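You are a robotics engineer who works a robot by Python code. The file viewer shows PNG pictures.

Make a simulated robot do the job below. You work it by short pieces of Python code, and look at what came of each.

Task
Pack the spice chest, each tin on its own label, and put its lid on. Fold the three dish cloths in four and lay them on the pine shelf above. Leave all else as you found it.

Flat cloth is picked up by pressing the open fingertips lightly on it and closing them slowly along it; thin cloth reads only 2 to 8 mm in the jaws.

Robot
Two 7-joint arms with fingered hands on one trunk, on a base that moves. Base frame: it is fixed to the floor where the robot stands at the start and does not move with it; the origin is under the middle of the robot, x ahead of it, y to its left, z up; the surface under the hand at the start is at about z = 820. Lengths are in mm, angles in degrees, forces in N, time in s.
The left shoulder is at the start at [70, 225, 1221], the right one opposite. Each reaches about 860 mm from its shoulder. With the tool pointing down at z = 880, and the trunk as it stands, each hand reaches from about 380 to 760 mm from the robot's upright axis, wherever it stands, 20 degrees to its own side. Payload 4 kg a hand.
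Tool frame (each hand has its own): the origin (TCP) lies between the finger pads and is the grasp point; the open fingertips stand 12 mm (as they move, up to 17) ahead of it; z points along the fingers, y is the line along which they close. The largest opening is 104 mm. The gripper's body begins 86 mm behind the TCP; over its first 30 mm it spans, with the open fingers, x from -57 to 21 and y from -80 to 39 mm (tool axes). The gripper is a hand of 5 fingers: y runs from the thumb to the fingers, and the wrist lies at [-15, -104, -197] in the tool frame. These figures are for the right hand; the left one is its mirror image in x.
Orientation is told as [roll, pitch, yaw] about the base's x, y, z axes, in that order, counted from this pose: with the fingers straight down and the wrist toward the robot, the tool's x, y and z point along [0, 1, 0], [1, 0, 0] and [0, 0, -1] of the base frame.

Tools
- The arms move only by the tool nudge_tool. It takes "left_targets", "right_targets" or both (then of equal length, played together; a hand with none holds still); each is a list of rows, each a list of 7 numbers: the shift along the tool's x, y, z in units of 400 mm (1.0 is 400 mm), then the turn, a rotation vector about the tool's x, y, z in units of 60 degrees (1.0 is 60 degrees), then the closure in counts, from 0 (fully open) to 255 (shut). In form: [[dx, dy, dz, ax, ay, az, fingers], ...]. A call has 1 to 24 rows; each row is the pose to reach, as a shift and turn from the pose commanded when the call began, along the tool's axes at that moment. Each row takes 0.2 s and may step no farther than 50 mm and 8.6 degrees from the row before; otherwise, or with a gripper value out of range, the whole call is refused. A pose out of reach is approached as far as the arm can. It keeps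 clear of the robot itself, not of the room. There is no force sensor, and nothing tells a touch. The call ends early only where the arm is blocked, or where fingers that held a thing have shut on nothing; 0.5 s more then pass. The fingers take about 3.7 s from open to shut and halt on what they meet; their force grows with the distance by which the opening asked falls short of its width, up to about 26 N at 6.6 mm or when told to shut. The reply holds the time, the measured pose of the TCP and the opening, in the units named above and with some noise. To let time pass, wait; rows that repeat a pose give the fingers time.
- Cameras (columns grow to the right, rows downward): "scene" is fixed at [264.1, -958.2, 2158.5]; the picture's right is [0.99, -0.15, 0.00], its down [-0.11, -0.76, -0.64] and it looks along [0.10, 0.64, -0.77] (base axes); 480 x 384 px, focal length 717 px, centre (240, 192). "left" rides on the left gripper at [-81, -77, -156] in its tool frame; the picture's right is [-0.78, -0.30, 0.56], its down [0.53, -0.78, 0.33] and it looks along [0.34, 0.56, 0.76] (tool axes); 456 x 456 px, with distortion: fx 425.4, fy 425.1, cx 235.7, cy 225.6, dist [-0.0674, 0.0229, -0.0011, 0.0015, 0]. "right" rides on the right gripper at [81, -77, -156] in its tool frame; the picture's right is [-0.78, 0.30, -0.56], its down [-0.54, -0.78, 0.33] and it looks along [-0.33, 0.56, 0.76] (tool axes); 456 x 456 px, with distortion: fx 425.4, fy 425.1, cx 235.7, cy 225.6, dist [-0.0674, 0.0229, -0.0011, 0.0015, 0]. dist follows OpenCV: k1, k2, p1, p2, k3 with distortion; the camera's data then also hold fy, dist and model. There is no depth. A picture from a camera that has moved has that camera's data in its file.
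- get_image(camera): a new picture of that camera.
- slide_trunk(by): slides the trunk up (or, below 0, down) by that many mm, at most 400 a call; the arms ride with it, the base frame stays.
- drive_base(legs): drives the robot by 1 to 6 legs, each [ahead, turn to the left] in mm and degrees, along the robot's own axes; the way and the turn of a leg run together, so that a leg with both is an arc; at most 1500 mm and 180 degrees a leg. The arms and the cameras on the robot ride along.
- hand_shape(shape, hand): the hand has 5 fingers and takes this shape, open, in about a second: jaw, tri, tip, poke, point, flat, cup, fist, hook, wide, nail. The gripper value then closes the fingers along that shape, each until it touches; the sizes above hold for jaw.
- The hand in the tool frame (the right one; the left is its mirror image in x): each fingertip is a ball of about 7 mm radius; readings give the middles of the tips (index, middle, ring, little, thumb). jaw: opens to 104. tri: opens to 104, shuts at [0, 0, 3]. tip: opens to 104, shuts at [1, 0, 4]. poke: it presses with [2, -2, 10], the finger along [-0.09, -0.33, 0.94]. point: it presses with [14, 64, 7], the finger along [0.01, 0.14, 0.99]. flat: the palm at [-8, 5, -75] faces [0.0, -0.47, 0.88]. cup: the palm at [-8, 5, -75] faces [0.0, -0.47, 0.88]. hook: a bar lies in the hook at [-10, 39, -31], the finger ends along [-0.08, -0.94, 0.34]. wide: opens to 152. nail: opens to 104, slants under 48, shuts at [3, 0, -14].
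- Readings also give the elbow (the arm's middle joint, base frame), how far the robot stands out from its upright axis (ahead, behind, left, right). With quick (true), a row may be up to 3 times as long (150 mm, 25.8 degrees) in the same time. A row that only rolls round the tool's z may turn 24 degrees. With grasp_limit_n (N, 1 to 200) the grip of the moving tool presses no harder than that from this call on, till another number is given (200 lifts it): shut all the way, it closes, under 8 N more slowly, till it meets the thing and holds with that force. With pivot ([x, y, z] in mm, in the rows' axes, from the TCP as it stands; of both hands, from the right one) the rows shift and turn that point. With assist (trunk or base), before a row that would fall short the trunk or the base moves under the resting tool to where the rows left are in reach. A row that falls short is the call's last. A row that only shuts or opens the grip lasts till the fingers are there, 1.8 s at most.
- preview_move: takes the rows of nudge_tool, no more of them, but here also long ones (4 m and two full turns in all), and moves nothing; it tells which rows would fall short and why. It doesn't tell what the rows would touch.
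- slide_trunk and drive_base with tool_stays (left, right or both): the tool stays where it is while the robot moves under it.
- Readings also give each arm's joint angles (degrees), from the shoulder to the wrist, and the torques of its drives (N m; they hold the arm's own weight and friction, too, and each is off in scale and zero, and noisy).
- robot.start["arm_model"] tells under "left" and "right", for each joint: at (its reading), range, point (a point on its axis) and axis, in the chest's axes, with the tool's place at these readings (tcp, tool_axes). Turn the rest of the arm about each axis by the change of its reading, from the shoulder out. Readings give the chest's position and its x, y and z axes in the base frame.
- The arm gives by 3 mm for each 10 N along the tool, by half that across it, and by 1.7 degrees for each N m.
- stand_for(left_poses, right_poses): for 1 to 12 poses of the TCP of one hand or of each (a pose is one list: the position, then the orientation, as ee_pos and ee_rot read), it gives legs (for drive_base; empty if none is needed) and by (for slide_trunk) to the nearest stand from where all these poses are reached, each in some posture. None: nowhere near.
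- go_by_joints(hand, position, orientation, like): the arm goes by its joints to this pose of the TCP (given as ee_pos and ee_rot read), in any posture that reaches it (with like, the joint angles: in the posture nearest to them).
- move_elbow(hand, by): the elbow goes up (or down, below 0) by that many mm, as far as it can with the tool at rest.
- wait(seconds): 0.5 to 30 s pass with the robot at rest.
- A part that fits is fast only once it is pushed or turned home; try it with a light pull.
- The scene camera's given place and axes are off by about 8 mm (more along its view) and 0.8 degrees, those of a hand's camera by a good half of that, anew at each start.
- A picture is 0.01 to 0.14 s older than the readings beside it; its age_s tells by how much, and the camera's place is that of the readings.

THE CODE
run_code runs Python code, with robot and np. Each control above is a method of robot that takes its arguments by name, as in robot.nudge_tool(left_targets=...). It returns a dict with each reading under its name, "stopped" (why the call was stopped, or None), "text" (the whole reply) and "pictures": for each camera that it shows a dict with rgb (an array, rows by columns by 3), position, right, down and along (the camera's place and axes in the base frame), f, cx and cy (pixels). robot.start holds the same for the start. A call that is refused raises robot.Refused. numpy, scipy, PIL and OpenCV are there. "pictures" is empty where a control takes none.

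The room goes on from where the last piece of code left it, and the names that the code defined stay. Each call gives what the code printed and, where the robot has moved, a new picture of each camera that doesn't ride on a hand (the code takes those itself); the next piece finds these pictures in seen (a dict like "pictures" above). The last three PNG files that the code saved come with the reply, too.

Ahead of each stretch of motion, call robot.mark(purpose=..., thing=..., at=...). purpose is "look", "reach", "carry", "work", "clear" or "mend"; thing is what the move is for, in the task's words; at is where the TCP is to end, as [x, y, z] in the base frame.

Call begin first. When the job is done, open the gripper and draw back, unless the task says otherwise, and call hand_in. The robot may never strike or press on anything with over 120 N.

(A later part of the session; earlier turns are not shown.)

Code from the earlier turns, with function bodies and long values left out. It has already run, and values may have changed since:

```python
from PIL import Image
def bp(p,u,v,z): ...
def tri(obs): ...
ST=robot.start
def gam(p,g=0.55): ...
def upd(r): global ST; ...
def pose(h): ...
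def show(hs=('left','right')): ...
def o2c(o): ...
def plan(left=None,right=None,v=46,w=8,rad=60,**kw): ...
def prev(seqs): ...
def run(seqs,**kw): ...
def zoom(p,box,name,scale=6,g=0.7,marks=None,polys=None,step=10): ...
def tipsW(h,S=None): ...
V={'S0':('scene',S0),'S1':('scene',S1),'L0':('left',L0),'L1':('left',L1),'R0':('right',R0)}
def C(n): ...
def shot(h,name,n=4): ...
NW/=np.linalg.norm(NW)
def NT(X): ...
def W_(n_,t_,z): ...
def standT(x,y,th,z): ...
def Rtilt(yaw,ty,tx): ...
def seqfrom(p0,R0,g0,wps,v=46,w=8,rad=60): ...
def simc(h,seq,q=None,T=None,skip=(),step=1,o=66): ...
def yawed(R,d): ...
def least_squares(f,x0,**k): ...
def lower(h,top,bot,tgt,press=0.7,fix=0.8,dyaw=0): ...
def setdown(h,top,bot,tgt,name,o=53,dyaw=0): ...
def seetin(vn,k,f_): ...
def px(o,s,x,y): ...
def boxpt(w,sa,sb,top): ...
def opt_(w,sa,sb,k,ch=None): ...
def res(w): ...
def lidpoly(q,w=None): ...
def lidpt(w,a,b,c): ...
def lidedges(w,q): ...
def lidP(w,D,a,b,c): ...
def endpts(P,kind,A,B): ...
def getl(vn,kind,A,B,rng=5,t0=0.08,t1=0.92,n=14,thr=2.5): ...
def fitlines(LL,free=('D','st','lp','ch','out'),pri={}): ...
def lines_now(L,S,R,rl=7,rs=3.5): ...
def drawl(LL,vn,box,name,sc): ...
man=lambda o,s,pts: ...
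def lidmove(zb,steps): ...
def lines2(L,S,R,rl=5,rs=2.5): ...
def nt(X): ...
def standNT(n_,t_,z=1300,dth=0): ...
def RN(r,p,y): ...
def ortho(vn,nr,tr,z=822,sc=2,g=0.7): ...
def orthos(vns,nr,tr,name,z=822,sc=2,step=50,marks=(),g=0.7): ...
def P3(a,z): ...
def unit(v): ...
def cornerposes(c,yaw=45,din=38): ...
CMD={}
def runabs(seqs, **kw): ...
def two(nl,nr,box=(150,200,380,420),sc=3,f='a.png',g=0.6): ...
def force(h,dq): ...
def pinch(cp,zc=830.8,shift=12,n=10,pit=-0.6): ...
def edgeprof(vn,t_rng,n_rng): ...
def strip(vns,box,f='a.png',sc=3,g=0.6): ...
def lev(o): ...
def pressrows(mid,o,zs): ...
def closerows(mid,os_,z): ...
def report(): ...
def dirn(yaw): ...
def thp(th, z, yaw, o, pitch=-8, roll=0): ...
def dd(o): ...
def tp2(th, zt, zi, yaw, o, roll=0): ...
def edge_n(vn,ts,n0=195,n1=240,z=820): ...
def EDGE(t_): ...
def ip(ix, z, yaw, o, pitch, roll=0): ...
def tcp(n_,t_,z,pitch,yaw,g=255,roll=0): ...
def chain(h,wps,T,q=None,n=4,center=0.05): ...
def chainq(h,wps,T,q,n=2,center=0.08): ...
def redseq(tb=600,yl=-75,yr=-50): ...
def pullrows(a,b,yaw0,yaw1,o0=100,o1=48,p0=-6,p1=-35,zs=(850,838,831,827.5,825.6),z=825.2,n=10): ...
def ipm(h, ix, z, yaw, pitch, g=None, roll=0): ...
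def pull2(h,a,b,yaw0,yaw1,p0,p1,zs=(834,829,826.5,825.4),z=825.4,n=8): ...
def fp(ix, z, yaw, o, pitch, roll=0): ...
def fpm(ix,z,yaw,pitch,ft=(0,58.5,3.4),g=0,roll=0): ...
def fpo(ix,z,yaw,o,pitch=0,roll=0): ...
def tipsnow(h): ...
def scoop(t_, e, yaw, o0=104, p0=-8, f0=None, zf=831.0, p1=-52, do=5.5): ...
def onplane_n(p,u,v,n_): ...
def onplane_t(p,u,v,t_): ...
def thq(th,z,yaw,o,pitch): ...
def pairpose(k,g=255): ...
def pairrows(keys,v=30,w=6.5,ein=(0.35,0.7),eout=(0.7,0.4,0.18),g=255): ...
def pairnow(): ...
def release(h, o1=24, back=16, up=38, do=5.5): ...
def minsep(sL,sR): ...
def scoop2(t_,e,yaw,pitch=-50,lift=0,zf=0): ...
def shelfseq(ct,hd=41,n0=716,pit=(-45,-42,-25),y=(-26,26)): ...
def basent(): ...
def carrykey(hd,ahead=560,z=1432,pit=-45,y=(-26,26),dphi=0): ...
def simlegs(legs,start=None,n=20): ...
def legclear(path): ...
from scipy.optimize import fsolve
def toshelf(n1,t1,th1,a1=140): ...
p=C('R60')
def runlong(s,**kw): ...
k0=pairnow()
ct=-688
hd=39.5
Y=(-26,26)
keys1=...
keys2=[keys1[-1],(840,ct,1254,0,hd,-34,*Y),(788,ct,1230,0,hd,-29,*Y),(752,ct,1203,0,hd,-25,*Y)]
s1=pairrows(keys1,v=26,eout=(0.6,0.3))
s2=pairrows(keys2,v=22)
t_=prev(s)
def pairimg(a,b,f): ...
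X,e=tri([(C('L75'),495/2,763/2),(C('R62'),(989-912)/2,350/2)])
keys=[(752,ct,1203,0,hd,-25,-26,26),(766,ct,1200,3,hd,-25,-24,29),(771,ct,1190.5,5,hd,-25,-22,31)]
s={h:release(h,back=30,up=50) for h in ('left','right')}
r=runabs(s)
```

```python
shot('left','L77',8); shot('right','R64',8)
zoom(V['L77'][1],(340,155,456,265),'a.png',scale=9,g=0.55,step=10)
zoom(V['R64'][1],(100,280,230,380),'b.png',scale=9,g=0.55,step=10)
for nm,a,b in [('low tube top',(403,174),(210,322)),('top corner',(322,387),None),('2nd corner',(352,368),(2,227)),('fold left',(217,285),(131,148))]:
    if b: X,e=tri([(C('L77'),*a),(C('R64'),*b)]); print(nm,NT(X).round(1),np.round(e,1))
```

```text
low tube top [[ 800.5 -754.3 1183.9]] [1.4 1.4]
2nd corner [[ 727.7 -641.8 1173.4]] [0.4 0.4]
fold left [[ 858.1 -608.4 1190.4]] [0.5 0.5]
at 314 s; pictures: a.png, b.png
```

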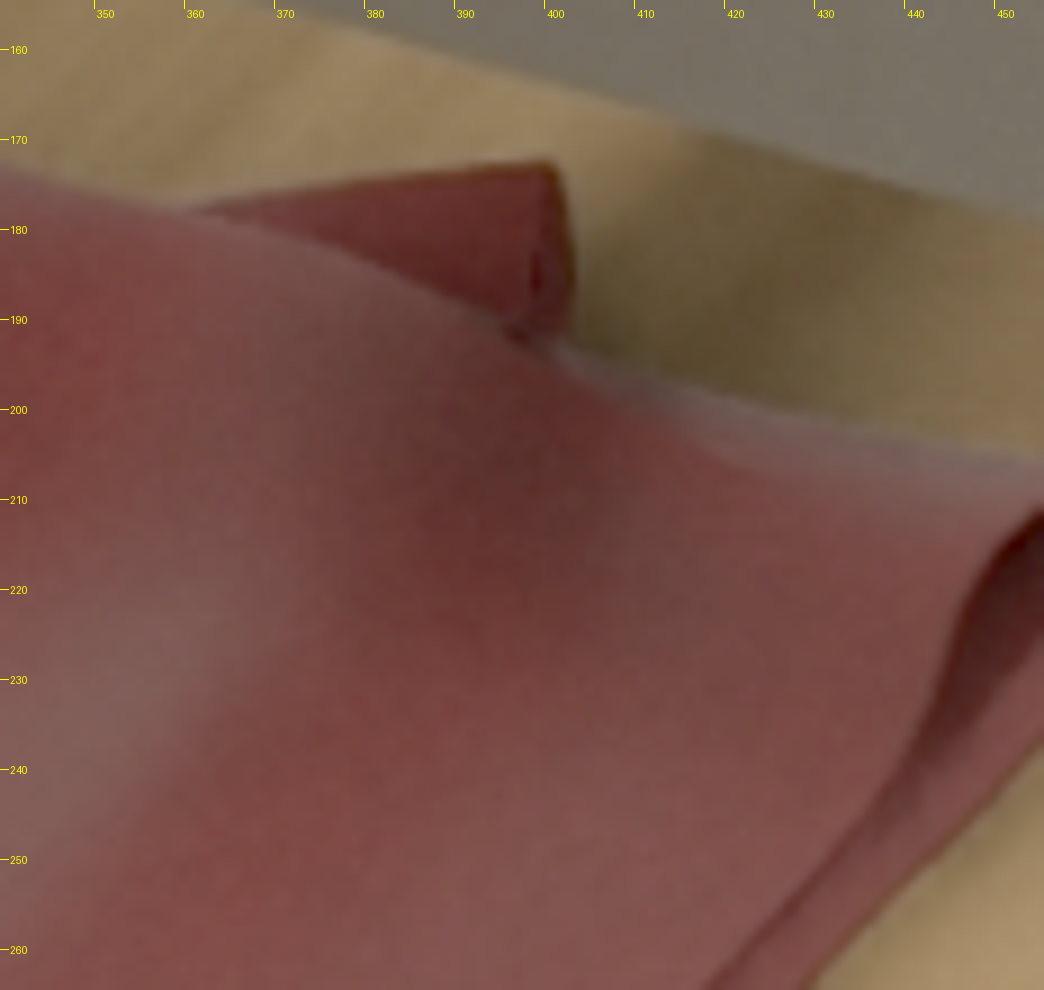

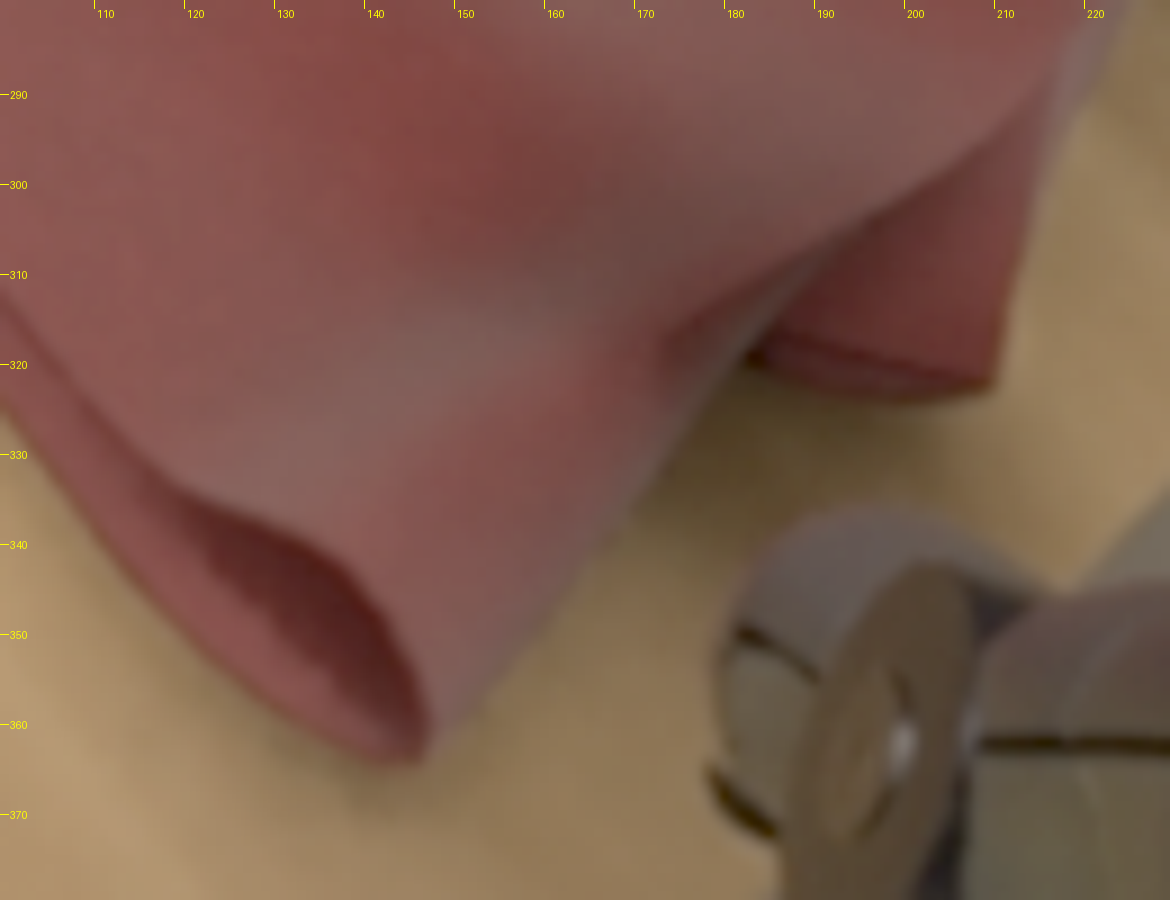

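```python
p=C('R64'); q=C('L77')
print('bottom edge',[NT(bp(p,u,v,1172.5))[0].round(1).tolist() for u,v in [(110,339),(122,352),(135,361),(143,364)]])
for n_ in (738,742,746): print(n_,'top edge R',[onplane_n(p,u,v,n_).tolist() for u,v in [(118,333),(128,337.5),(137,342),(144,352),(147,361)]],'L',[onplane_n(q,u,v,n_).tolist() for u,v in [(443,234),(447,220),(455,211.5)]])
```

```text
bottom edge [[740.7, -726.1, 1172.5], [741.6, -735.6, 1172.5], [744.8, -743.8, 1172.5], [747.9, -747.8, 1172.5]]
738 top edge R [[738.0, -727.4, 1183.3], [738.0, -732.8, 1187.0], [738.0, -737.8, 1190.1], [738.0, -744.0, 1189.5], [738.0, -748.5, 1187.1]] L [[738.0, -727.0, 1183.4], [738.0, -733.1, 1188.5], [738.0, -739.3, 1188.6]]
742 top edge R [[742.0, -726.7, 1178.8], [742.0, -732.3, 1182.7], [742.0, -737.4, 1185.8], [742.0, -743.7, 1185.2], [742.0, -748.3, 1182.8]] L [[742.0, -728.8, 1179.1], [742.0, -735.0, 1184.4], [742.0, -741.4, 1184.5]]
746 top edge R [[746.0, -726.0, 1174.4], [746.0, -731.7, 1178.3], [746.0, -736.9, 1181.6], [746.0, -743.4, 1180.9], [746.0, -748.1, 1178.4]] L [[746.0, -730.6, 1174.9], [746.0, -737.0, 1180.2], [746.0, -743.5, 1180.3]]
at 314 s; pictures: none, as the robot has not moved
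```

```python
CMD.clear()
wp={'left':[(W_(640,-545,1275),RN(0,-22,-35),o2c(70))],
    'right':[thq((712,-745),1215,15,34,-33)+(10,),thq((720,-740.5),1184,8,30,-35)+(4,),thq((727,-739.5),1182,8,30,-35)]}
s=plan(**wp,v=26,w=6); t_=prev(s); print(len(s['left']),t_,minsep(s['left'],s['right'])); assert 'every row' in t_
robot.mark(purpose='mend',thing='red dish cloth',at=[round(float(x)) for x in s['right'][-1][0]])
r=run(s); CMD.clear(); show(); print(NT(tipsW('right')[[0,1,4]]).round(1).tolist())
shot('left','L78',3); shot('right','R65',3); pairimg('L78','R65','b.png')
```

```text
8 every row is in reach [42, 52, 66, 83, 106, 106, 101, 98]
left [730.6, -415.2, 1275.5] [0.1, -22.0, -24.0] open 69.2 q [71, 26, -44, 118, 39, -96, 45] elb [569.0, -98.0, 1216.0]
right [869.1, -584.9, 1197.3] [-0.5, -35.0, 19.2] open 30.8 q [120, 31, -136, 94, 5, -22, 119] elb [460.0, -829.0, 1434.0]
base [173.0, -417.2, -5.8] chest [173.1, -414.5, 1299.9] t 315.7
[[763.6, -727.2, 1206.8], [765.0, -743.1, 1206.8], [726.4, -740.5, 1181.2]]
at 316 s; pictures: scene, b.png
```

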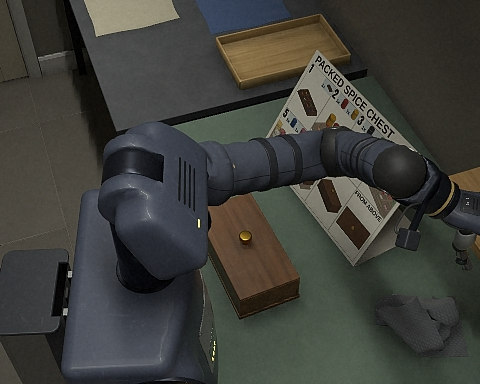

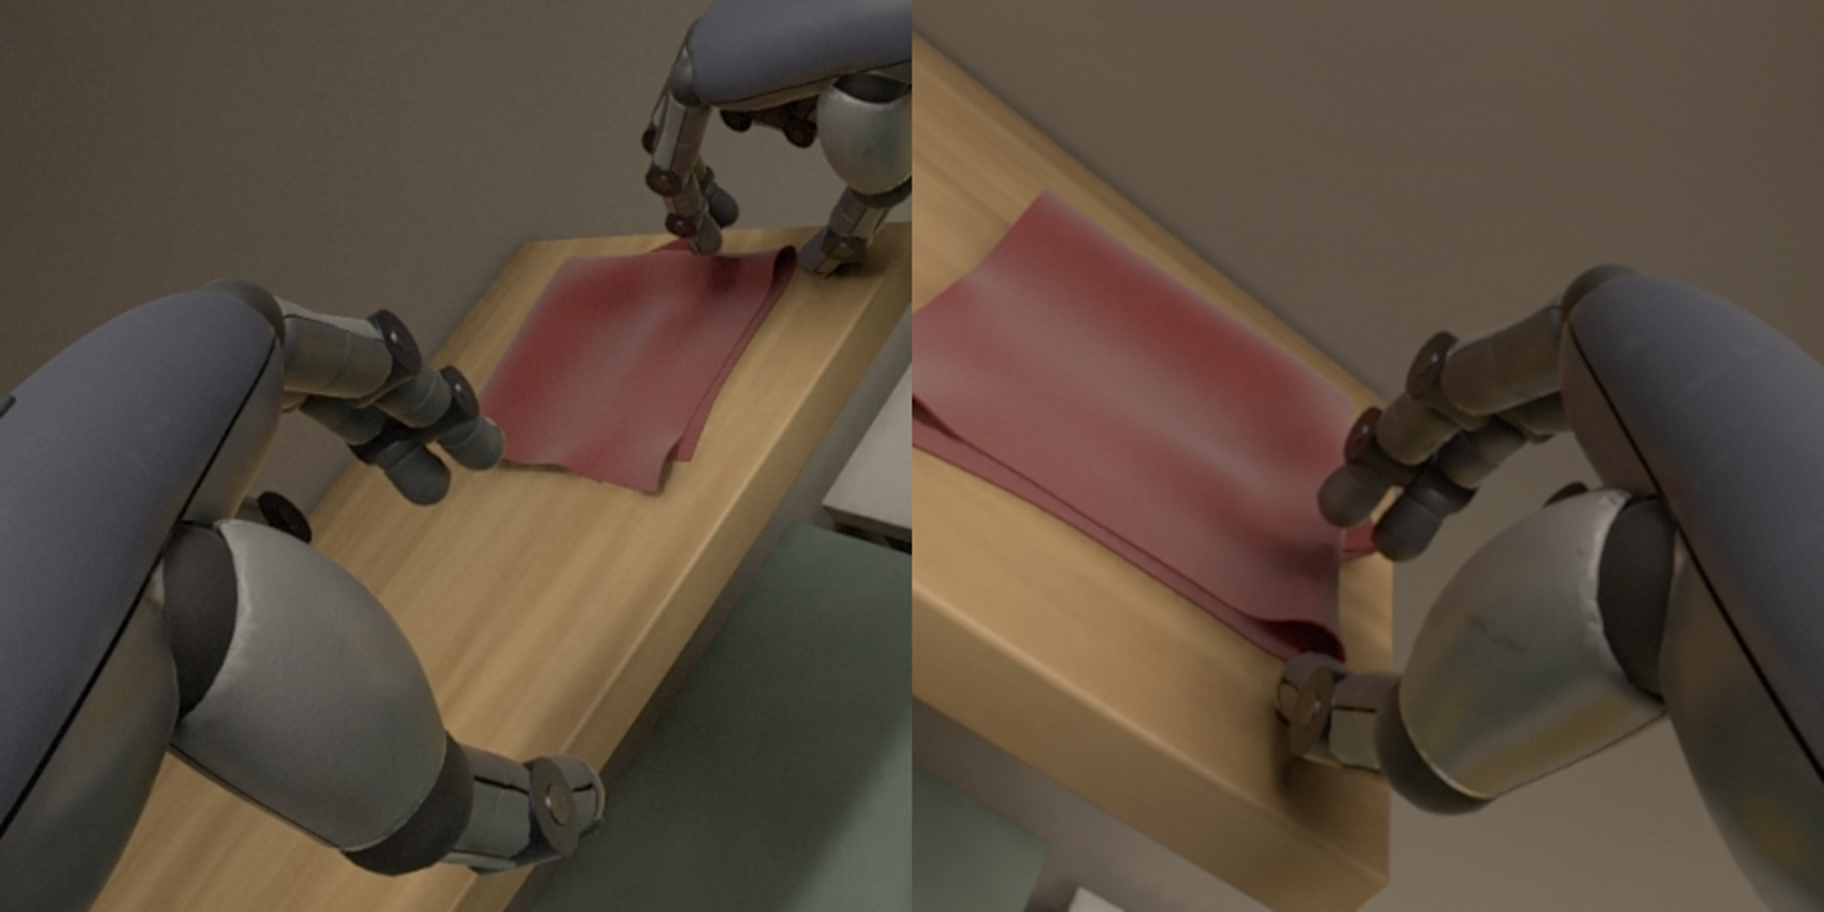

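```python
P=[(732,1182,30),(739,1182,30),(746,1182,30),(752,1182,27),(755,1182,22),(756,1182.5,17),(756,1183,11.5),(756,1184,6),(756,1185,0),(756,1185,0)]
s={'right':[thq((n_,-738),z,8,o,-35) for n_,z,o in P]}
robot.mark(purpose='mend',thing='red dish cloth',at=[round(float(x)) for x in s['right'][-1][0]])
r=runabs(s,grasp_limit_n=10); print(ST['right_fingertips'],NT(tipsW('right')[[0,1,4]]).round(1).tolist())
shot('left','L79',2); shot('right','R66',2)
a=gam(V['L79'][1],0.6)['rgb'][60:270,230:456]; b=gam(V['R66'][1],0.6)['rgb'][170:380,60:286]; im=np.hstack([a,b]); Image.fromarray(im).resize((im.shape[1]*4,im.shape[0]*4),Image.BICUBIC).save('a.png')
```

```text
[[9.1, 3.0, 4.4], [-8.2, 3.7, 5.2], [-24.5, -6.3, -56.6], [-36.5, -7.8, -61.9], [-0.8, -6.2, 4.1]] [[764.3, -727.0, 1189.5], [767.8, -743.9, 1189.3], [758.1, -737.8, 1184.5]]
at 318 s; pictures: scene, a.png
```

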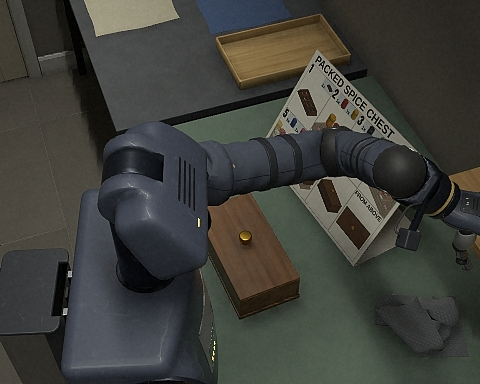

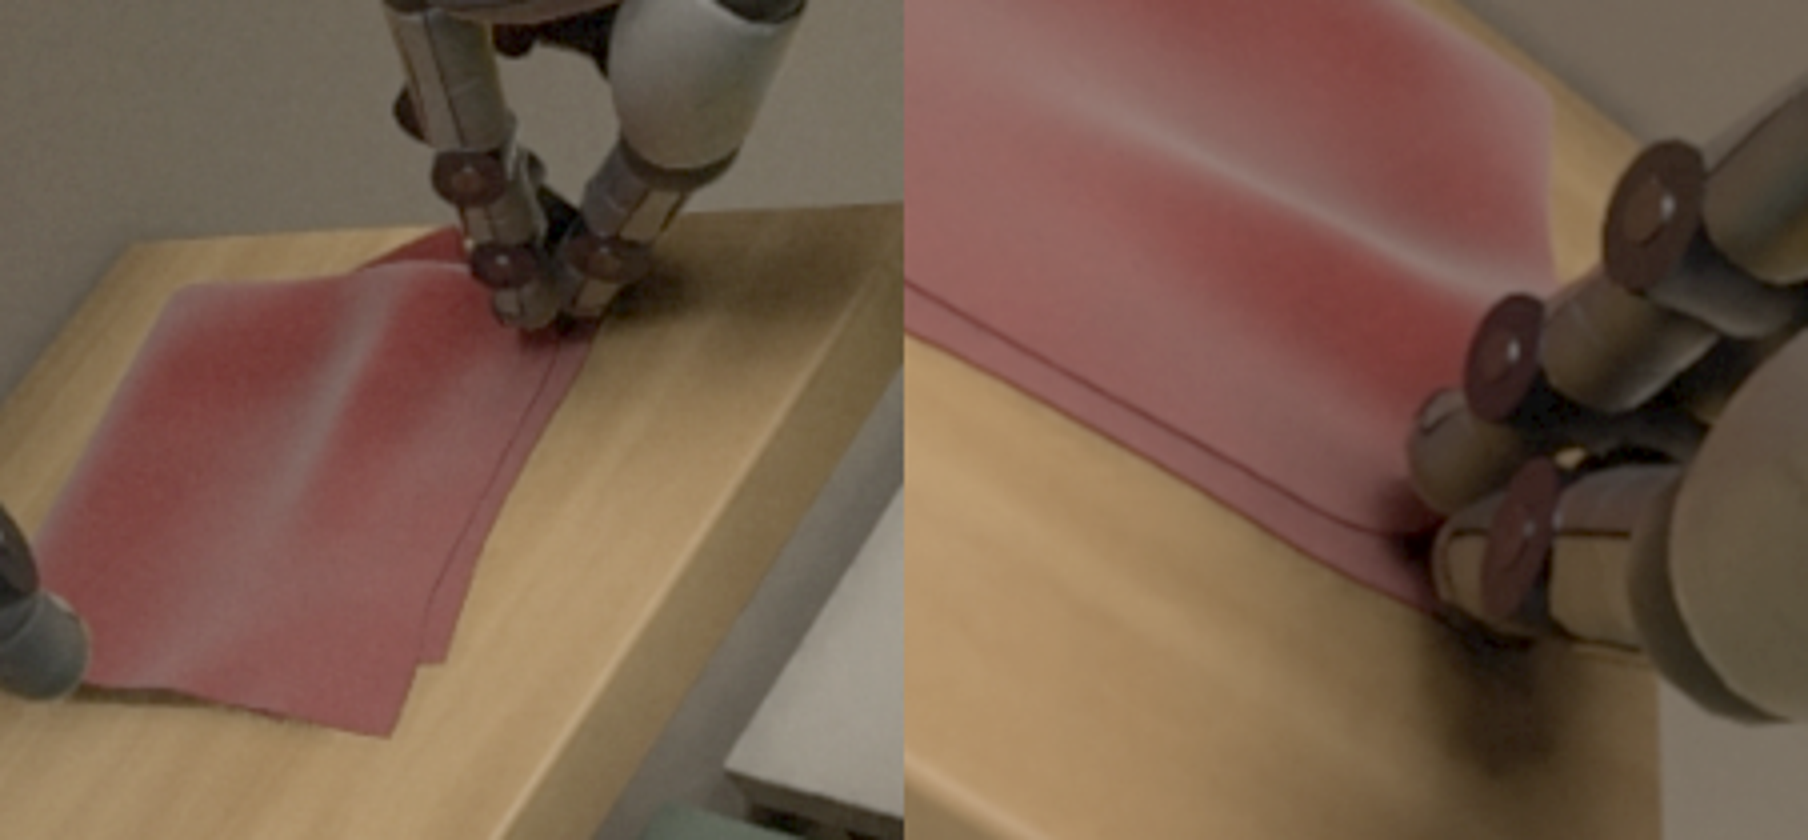

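```python
s={'right':[thq((n_,-738),z,8,0,-35) for n_,z in [(757,1188),(759,1194),(762,1200),(764,1203)]]}
r=runabs(s); print(ST['right_fingertips'],NT(tipsW('right')[[0,1,4]]).round(1).tolist())
shot('left','L80',3); shot('right','R67',3)
a=gam(V['L80'][1],0.6)['rgb'][60:270,230:456]; b=gam(V['R67'][1],0.6)['rgb'][170:380,60:286]; im=np.hstack([a,b]); Image.fromarray(im).resize((im.shape[1]*4,im.shape[0]*4),Image.BICUBIC).save('a.png')
```

```text
[[8.1, 0.7, 4.0], [-6.7, -0.5, 3.8], [-25.2, -6.6, -65.2], [-35.9, -7.2, -69.4], [0.6, -4.6, 4.3]] [[770.7, -728.7, 1206.4], [771.7, -743.5, 1205.9], [767.7, -736.7, 1203.1]]
at 321 s; pictures: scene, a.png
```

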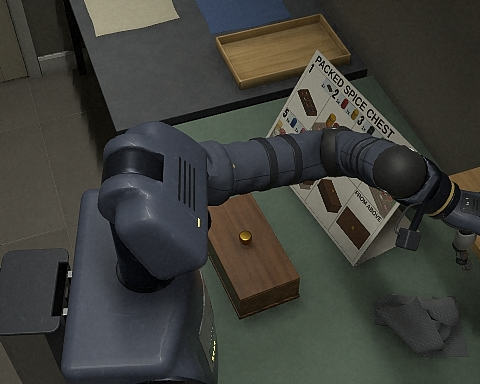

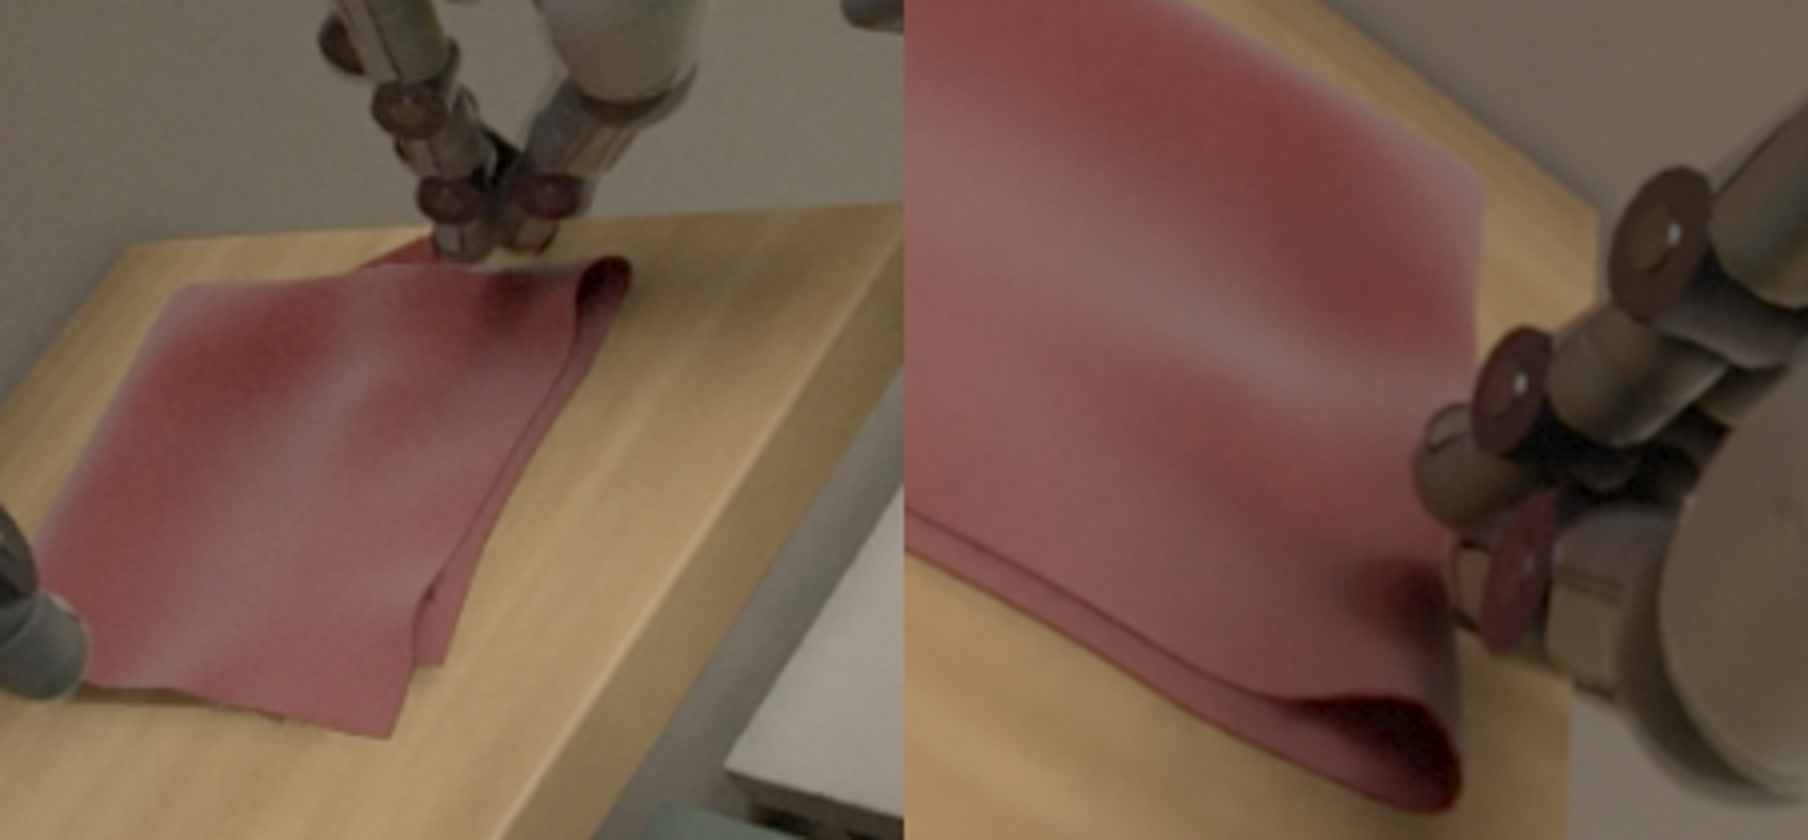

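```python
CMD.clear()
wp={'right':[fpo((762,-728),1215,8,45,-25)+(10,),fpm((750,-721),1196,8,-12,g=o2c(90),ft=(0,52,3.4))]}
s=plan(**wp,v=26,w=6); t_=prev(s); print(len(s['right']),t_); assert 'every row' in t_
robot.mark(purpose='mend',thing='red dish cloth',at=[round(float(x)) for x in s['right'][-1][0]])
r=run(s); CMD.clear(); print(ST['right_fingertips'],NT(tipsW('right')[[0,1,4]]).round(1).tolist())
tq={'right':np.array(ST['right_joint torques'])}
g90=o2c(90); F=lambda n_,z: fpm((n_,-721),z,8,-12,g=g90,ft=(0,52,3.4))
s={'right':[F(750,z) for z in (1188,1182,1179,1177.3)]+[F(n_,1177.3) for n_ in (752,756,760,764,768,772,776,779)]}
t_=prev(s); assert 'every row' in t_, t_
r=runabs(s); report(); print(NT(tipsW('right')[[0,1,4]]).round(1).tolist())
shot('left','L81',3); shot('right','R68',3)
a=gam(V['L81'][1],0.6)['rgb'][60:270,230:456]; b=gam(V['R68'][1],0.6)['rgb'][90:300,60:286]; im=np.hstack([a,b]); Image.fromarray(im).resize((im.shape[1]*4,im.shape[0]*4),Image.BICUBIC).save('a.png')
orthos(['L81','R68'],(690,920),(-790,-570),'c.png',z=1175,sc=3,step=20)
```

```text
19 every row is in reach
[[8.5, 52.6, 3.6], [-8.0, 51.5, 4.3], [-25.5, -6.5, -56.2], [-37.1, -8.9, -62.4], [-0.6, -53.1, 3.0]] [[749.4, -711.8, 1196.4], [750.7, -728.3, 1195.3], [648.2, -735.2, 1174.5]]
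right [851.2, -578.9, 1173.0] 92.1 [8.5, 52.6, 3.6] [-0.6, -53.1, 3.0] [ 4.7 -0.7  2.6]
[[777.6, -712.9, 1180.6], [780.2, -728.7, 1181.0], [676.5, -736.4, 1158.8]]
at 328 s; pictures: scene, a.png, c.png
```

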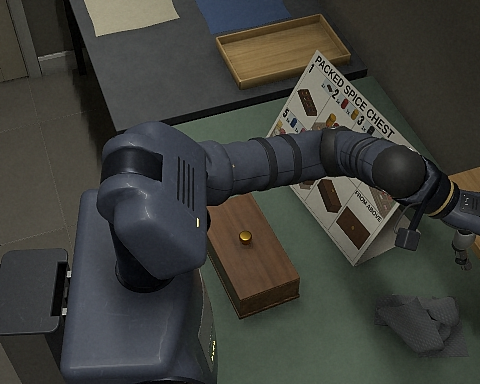

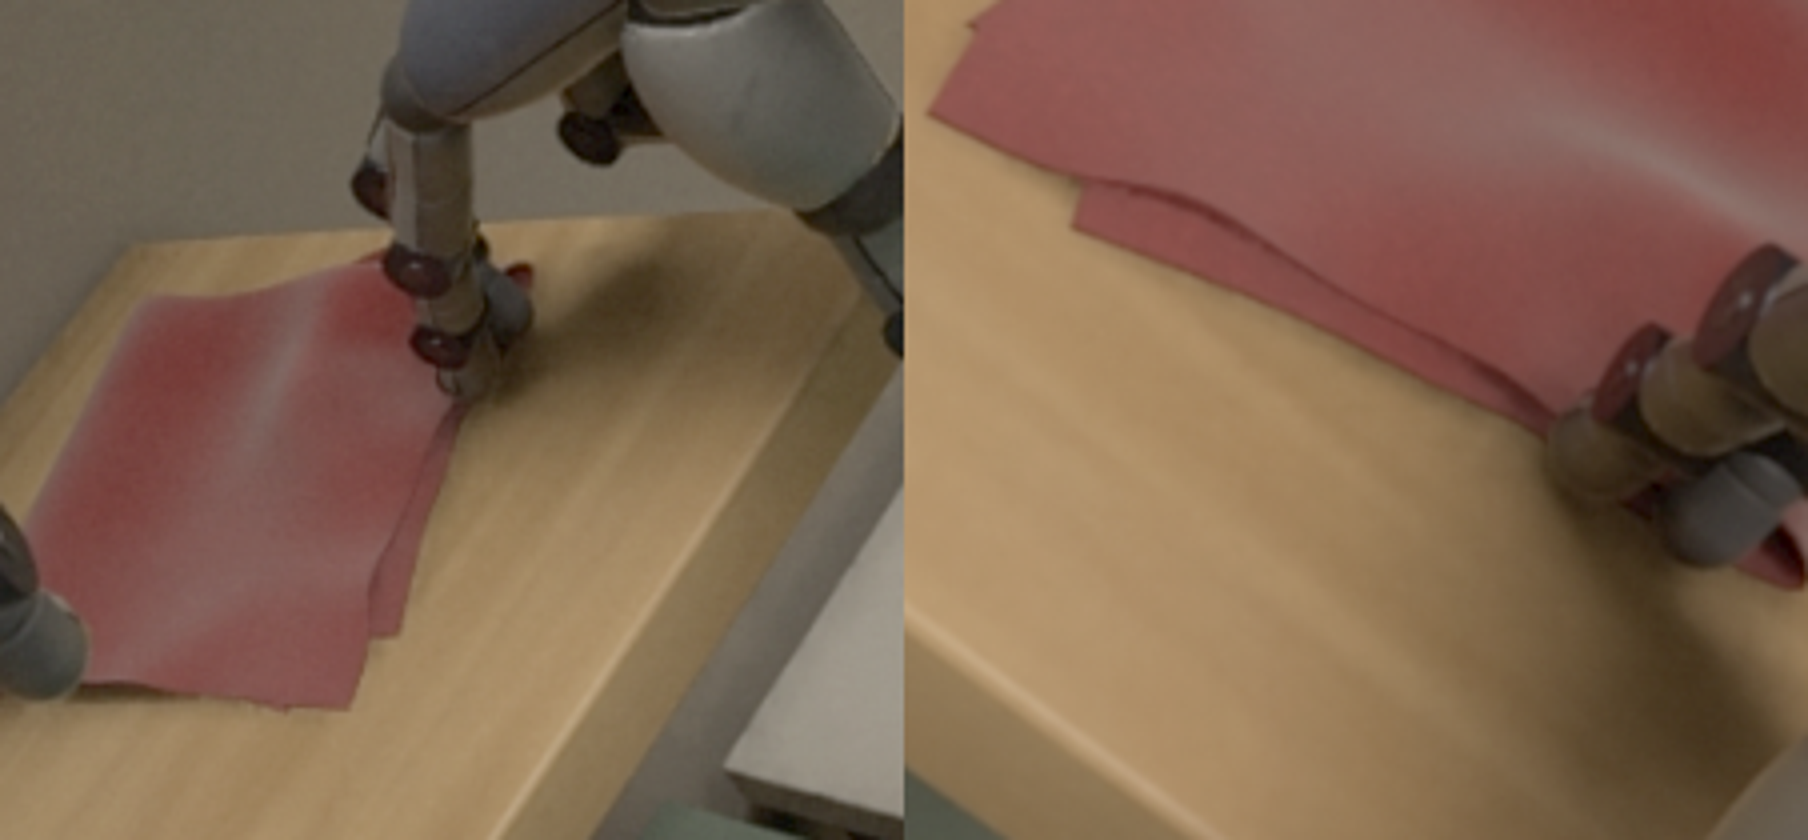

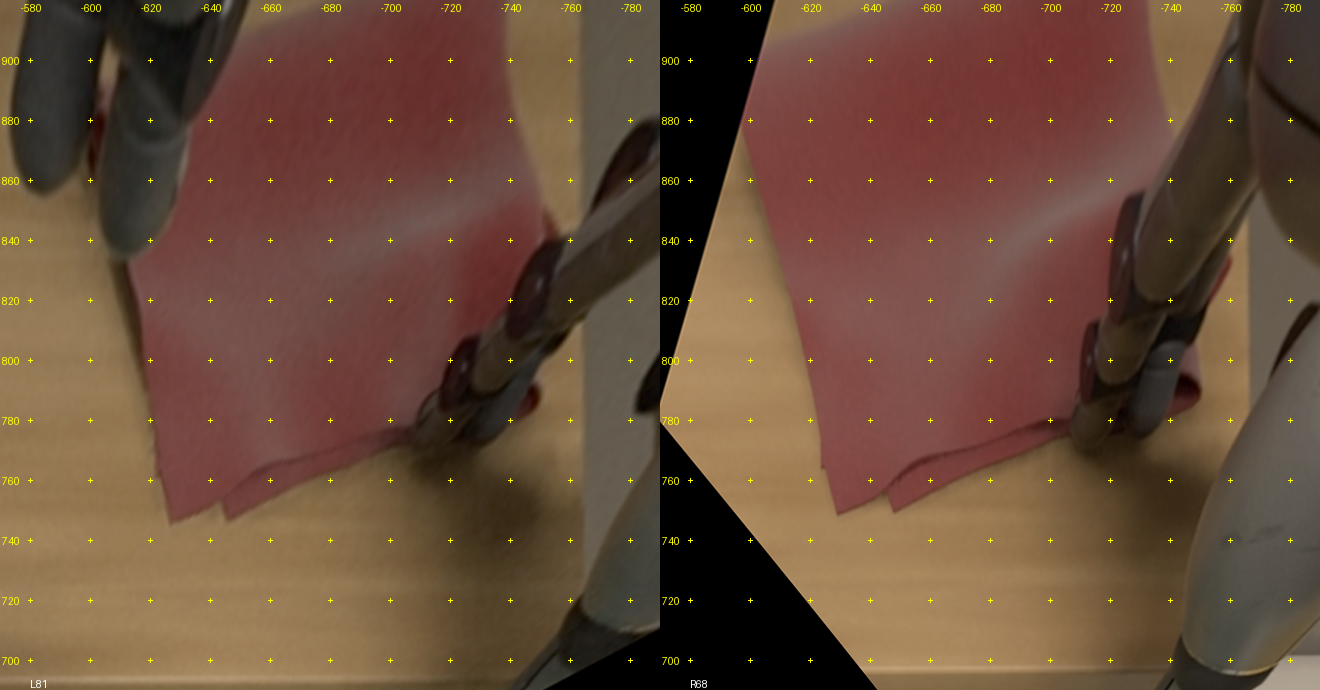

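```python
CMD.clear(); p0,R0=pose('right')
wp={'right':[(p0+[0,0,22]-NW*4,R0,g90,10),(W_(660,-745,1275),RN(0,-22,22),g90)]}
s=plan(**wp,v=34,w=6); t_=prev(s); print(len(s['right']),t_); assert 'every row' in t_
print([NT(p+R@[0,-53,2.5])[0,[0,2]].round().tolist() for p,R,g in s['right']])
robot.mark(purpose='clear',thing='red dish cloth',at=[round(float(x)) for x in s['right'][-1][0]])
r=run(s); CMD.clear(); show()
shot('left','L82',4); shot('right','R69',4)
a=gam(V['L82'][1],0.6)['rgb'][60:270,200:426]; b=gam(V['R69'][1],0.6)['rgb'][110:320,50:276]; im=np.hstack([a,b]); Image.fromarray(im).resize((im.shape[1]*4,im.shape[0]*4),Image.BICUBIC).save('a.png')
orthos(['L82','R69'],(690,950),(-790,-570),'c.png',z=1180,sc=3,step=20)
```

```text
7 every row is in reach
[[674.0, 1170.0], [666.0, 1189.0], [650.0, 1208.0], [635.0, 1228.0], [624.0, 1241.0], [618.0, 1249.0], [615.0, 1253.0]]
left [730.7, -415.3, 1275.3] [0.1, -22.0, -24.0] open 69.2 q [71, 26, -44, 118, 38, -95, 45] elb [568.0, -97.0, 1216.0]
right [789.2, -606.8, 1272.8] [0.3, -21.7, 32.5] open 92.1 q [122, 47, -114, 97, 100, -30, 13] elb [403.0, -894.0, 1419.0]
base [173.1, -417.2, -5.8] chest [173.1, -414.3, 1300.9] t 329.8
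at 330 s; pictures: scene, a.png, c.png
```

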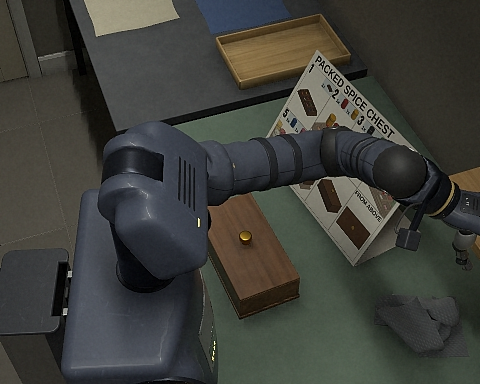

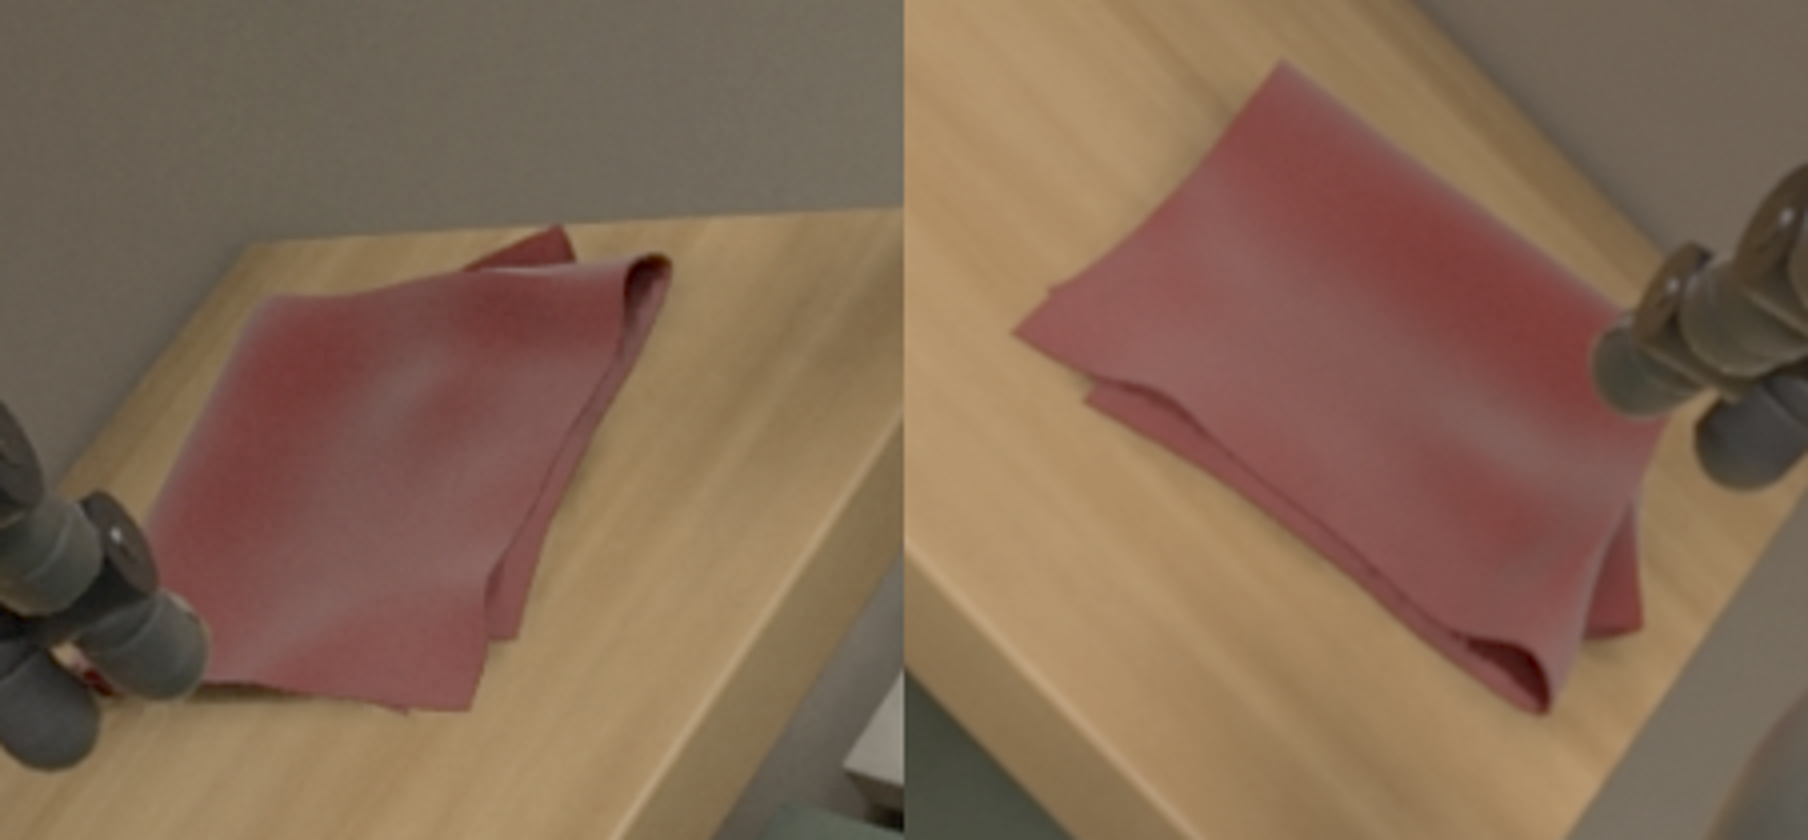

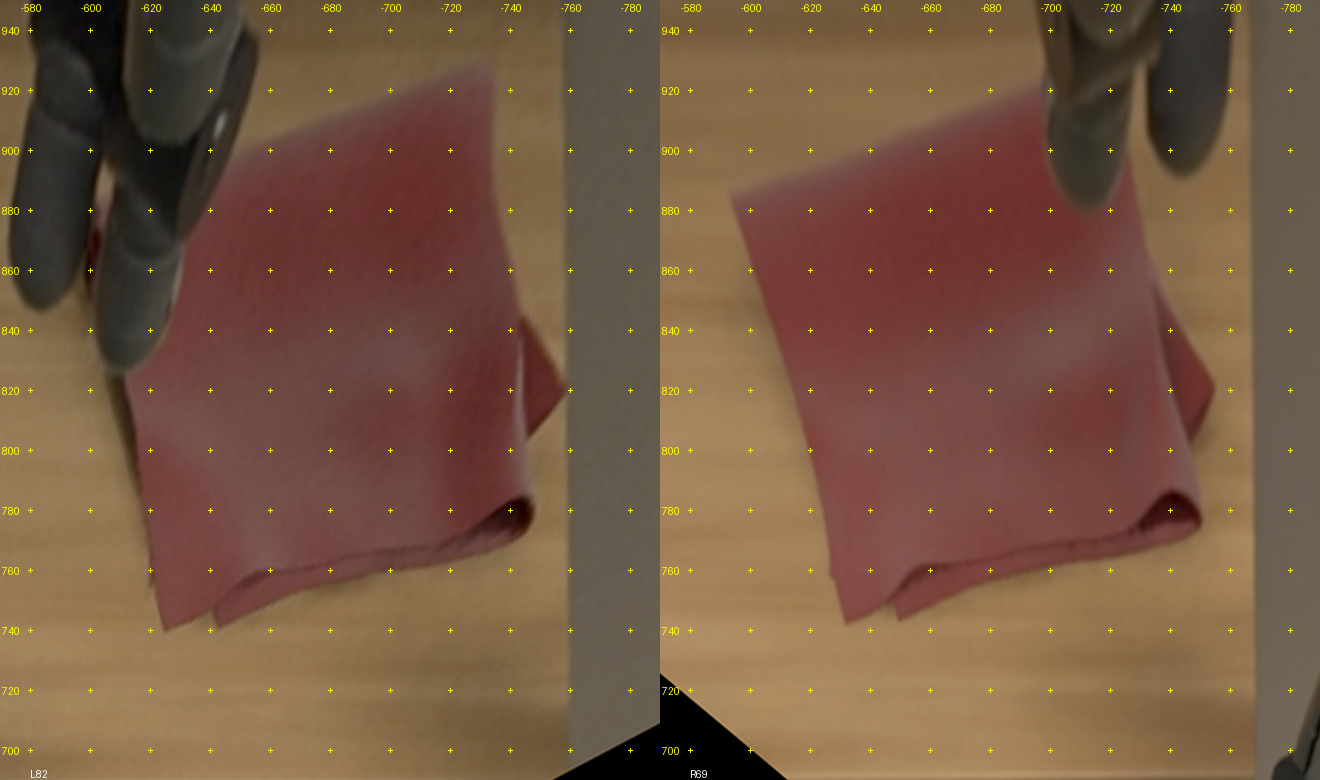

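```python
print('baseboard',[NT(bp(C('S36'),u,v,0))[0].round().tolist() for u,v in [(39,61),(65,54),(42,74),(20,80)]])
def fromshelf(n1,t1,th1,a1=140):
    th0=basent()[2]; mk=lambda x:[[-x[1],-90-th0],[-x[0],0],[-a1,th1+90]]
    x=fsolve(lambda x:simlegs(mk(x))[-1,:2]-[n1,t1],[700,400]); return [[round(float(a),1),round(float(b),1)] for a,b in mk(x)]
legs=fromshelf(-203,1085,-25); path=simlegs(legs); print(legs,path[-1],legclear(path),ST['stands out'])
```

```text
baseboard [[72.0, 1807.0, 0.0], [196.0, 1817.0, 0.0], [70.0, 1709.0, 0.0], [-32.0, 1701.0, 0.0]]
[[-400.6, -73.4], [-1115.7, 0.0], [-140.0, 65.0]] [-202.09407606 1085.17244447  -25.03791045] [91, 91, 33, 423] [690.0, 270.0, 430.0, 530.0]
at 330 s; pictures: none, as the robot has not moved
```

```python
robot.mark(purpose='reach',thing='cream dish cloth',at=[round(float(x)) for x in W_(225,812,868)])
r=upd(robot.drive_base(legs=legs)); CMD.clear(); show(); print(basent())
shot('left','L83',2); shot('right','R70',2)
FS={'left':(np.array([277.,1035.]),-8),'right':(np.array([282.,820.]),10)}
wp={h:[fpm(p+[10,0],960,y,-8)+(50,),fpm(p,868,y,-3)] for h,(p,y) in FS.items()}
s=plan(**wp,v=44,w=7.5); t_=prev(s); print(len(s['left']),t_,minsep(s['left'],s['right']))
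if 'every row' in t_ and not r['stopped']:
    r=run(s); CMD.clear(); show()
    shot('left','L84',3); shot('right','R71',3)
    orthos(['L84','R71'],(180,420),(770,1090),'a.png',z=820.5,sc=2.8,step=20,marks=[tuple(p) for p,y in FS.values()])
pairimg('L83','R70','b.png')
```

```text
left [138.4, 956.1, 1275.3] [0.2, -22.0, -31.2] open 69.2 q [71, 26, -44, 118, 38, -96, 45] elb [18.0, 1291.0, 1216.0]
right [173.0, 757.8, 1272.9] [0.3, -21.6, 25.2] open 92.1 q [121, 47, -113, 97, 100, -31, 13] elb [-246.0, 522.0, 1418.0]
base [-415.4, 1029.4, -13.2] chest [-414.3, 1027.2, 1301.0] t 341.9
(np.float64(-214.43119853388012), np.float64(1089.1468133797773), np.float64(-24.037910446201163))
13 every row is in reach [122, 114, 104, 94, 84, 75, 66, 57, 50, 46, 45, 44, 44]
left [18.4, 1065.8, 868.0] [0.1, -3.0, 2.8] open 100.8 q [25, 37, -69, 121, -4, -92, 86] elb [-135.0, 1383.0, 1056.0]
right [68.1, 837.6, 867.9] [0.2, -3.0, 21.0] open 98.0 q [76, 36, -116, 102, 24, -36, 73] elb [-175.0, 559.0, 1223.0]
base [-415.4, 1029.4, -13.2] chest [-414.1, 1027.0, 1301.0] t 345.0
at 345 s; pictures: scene, a.png, b.png
```

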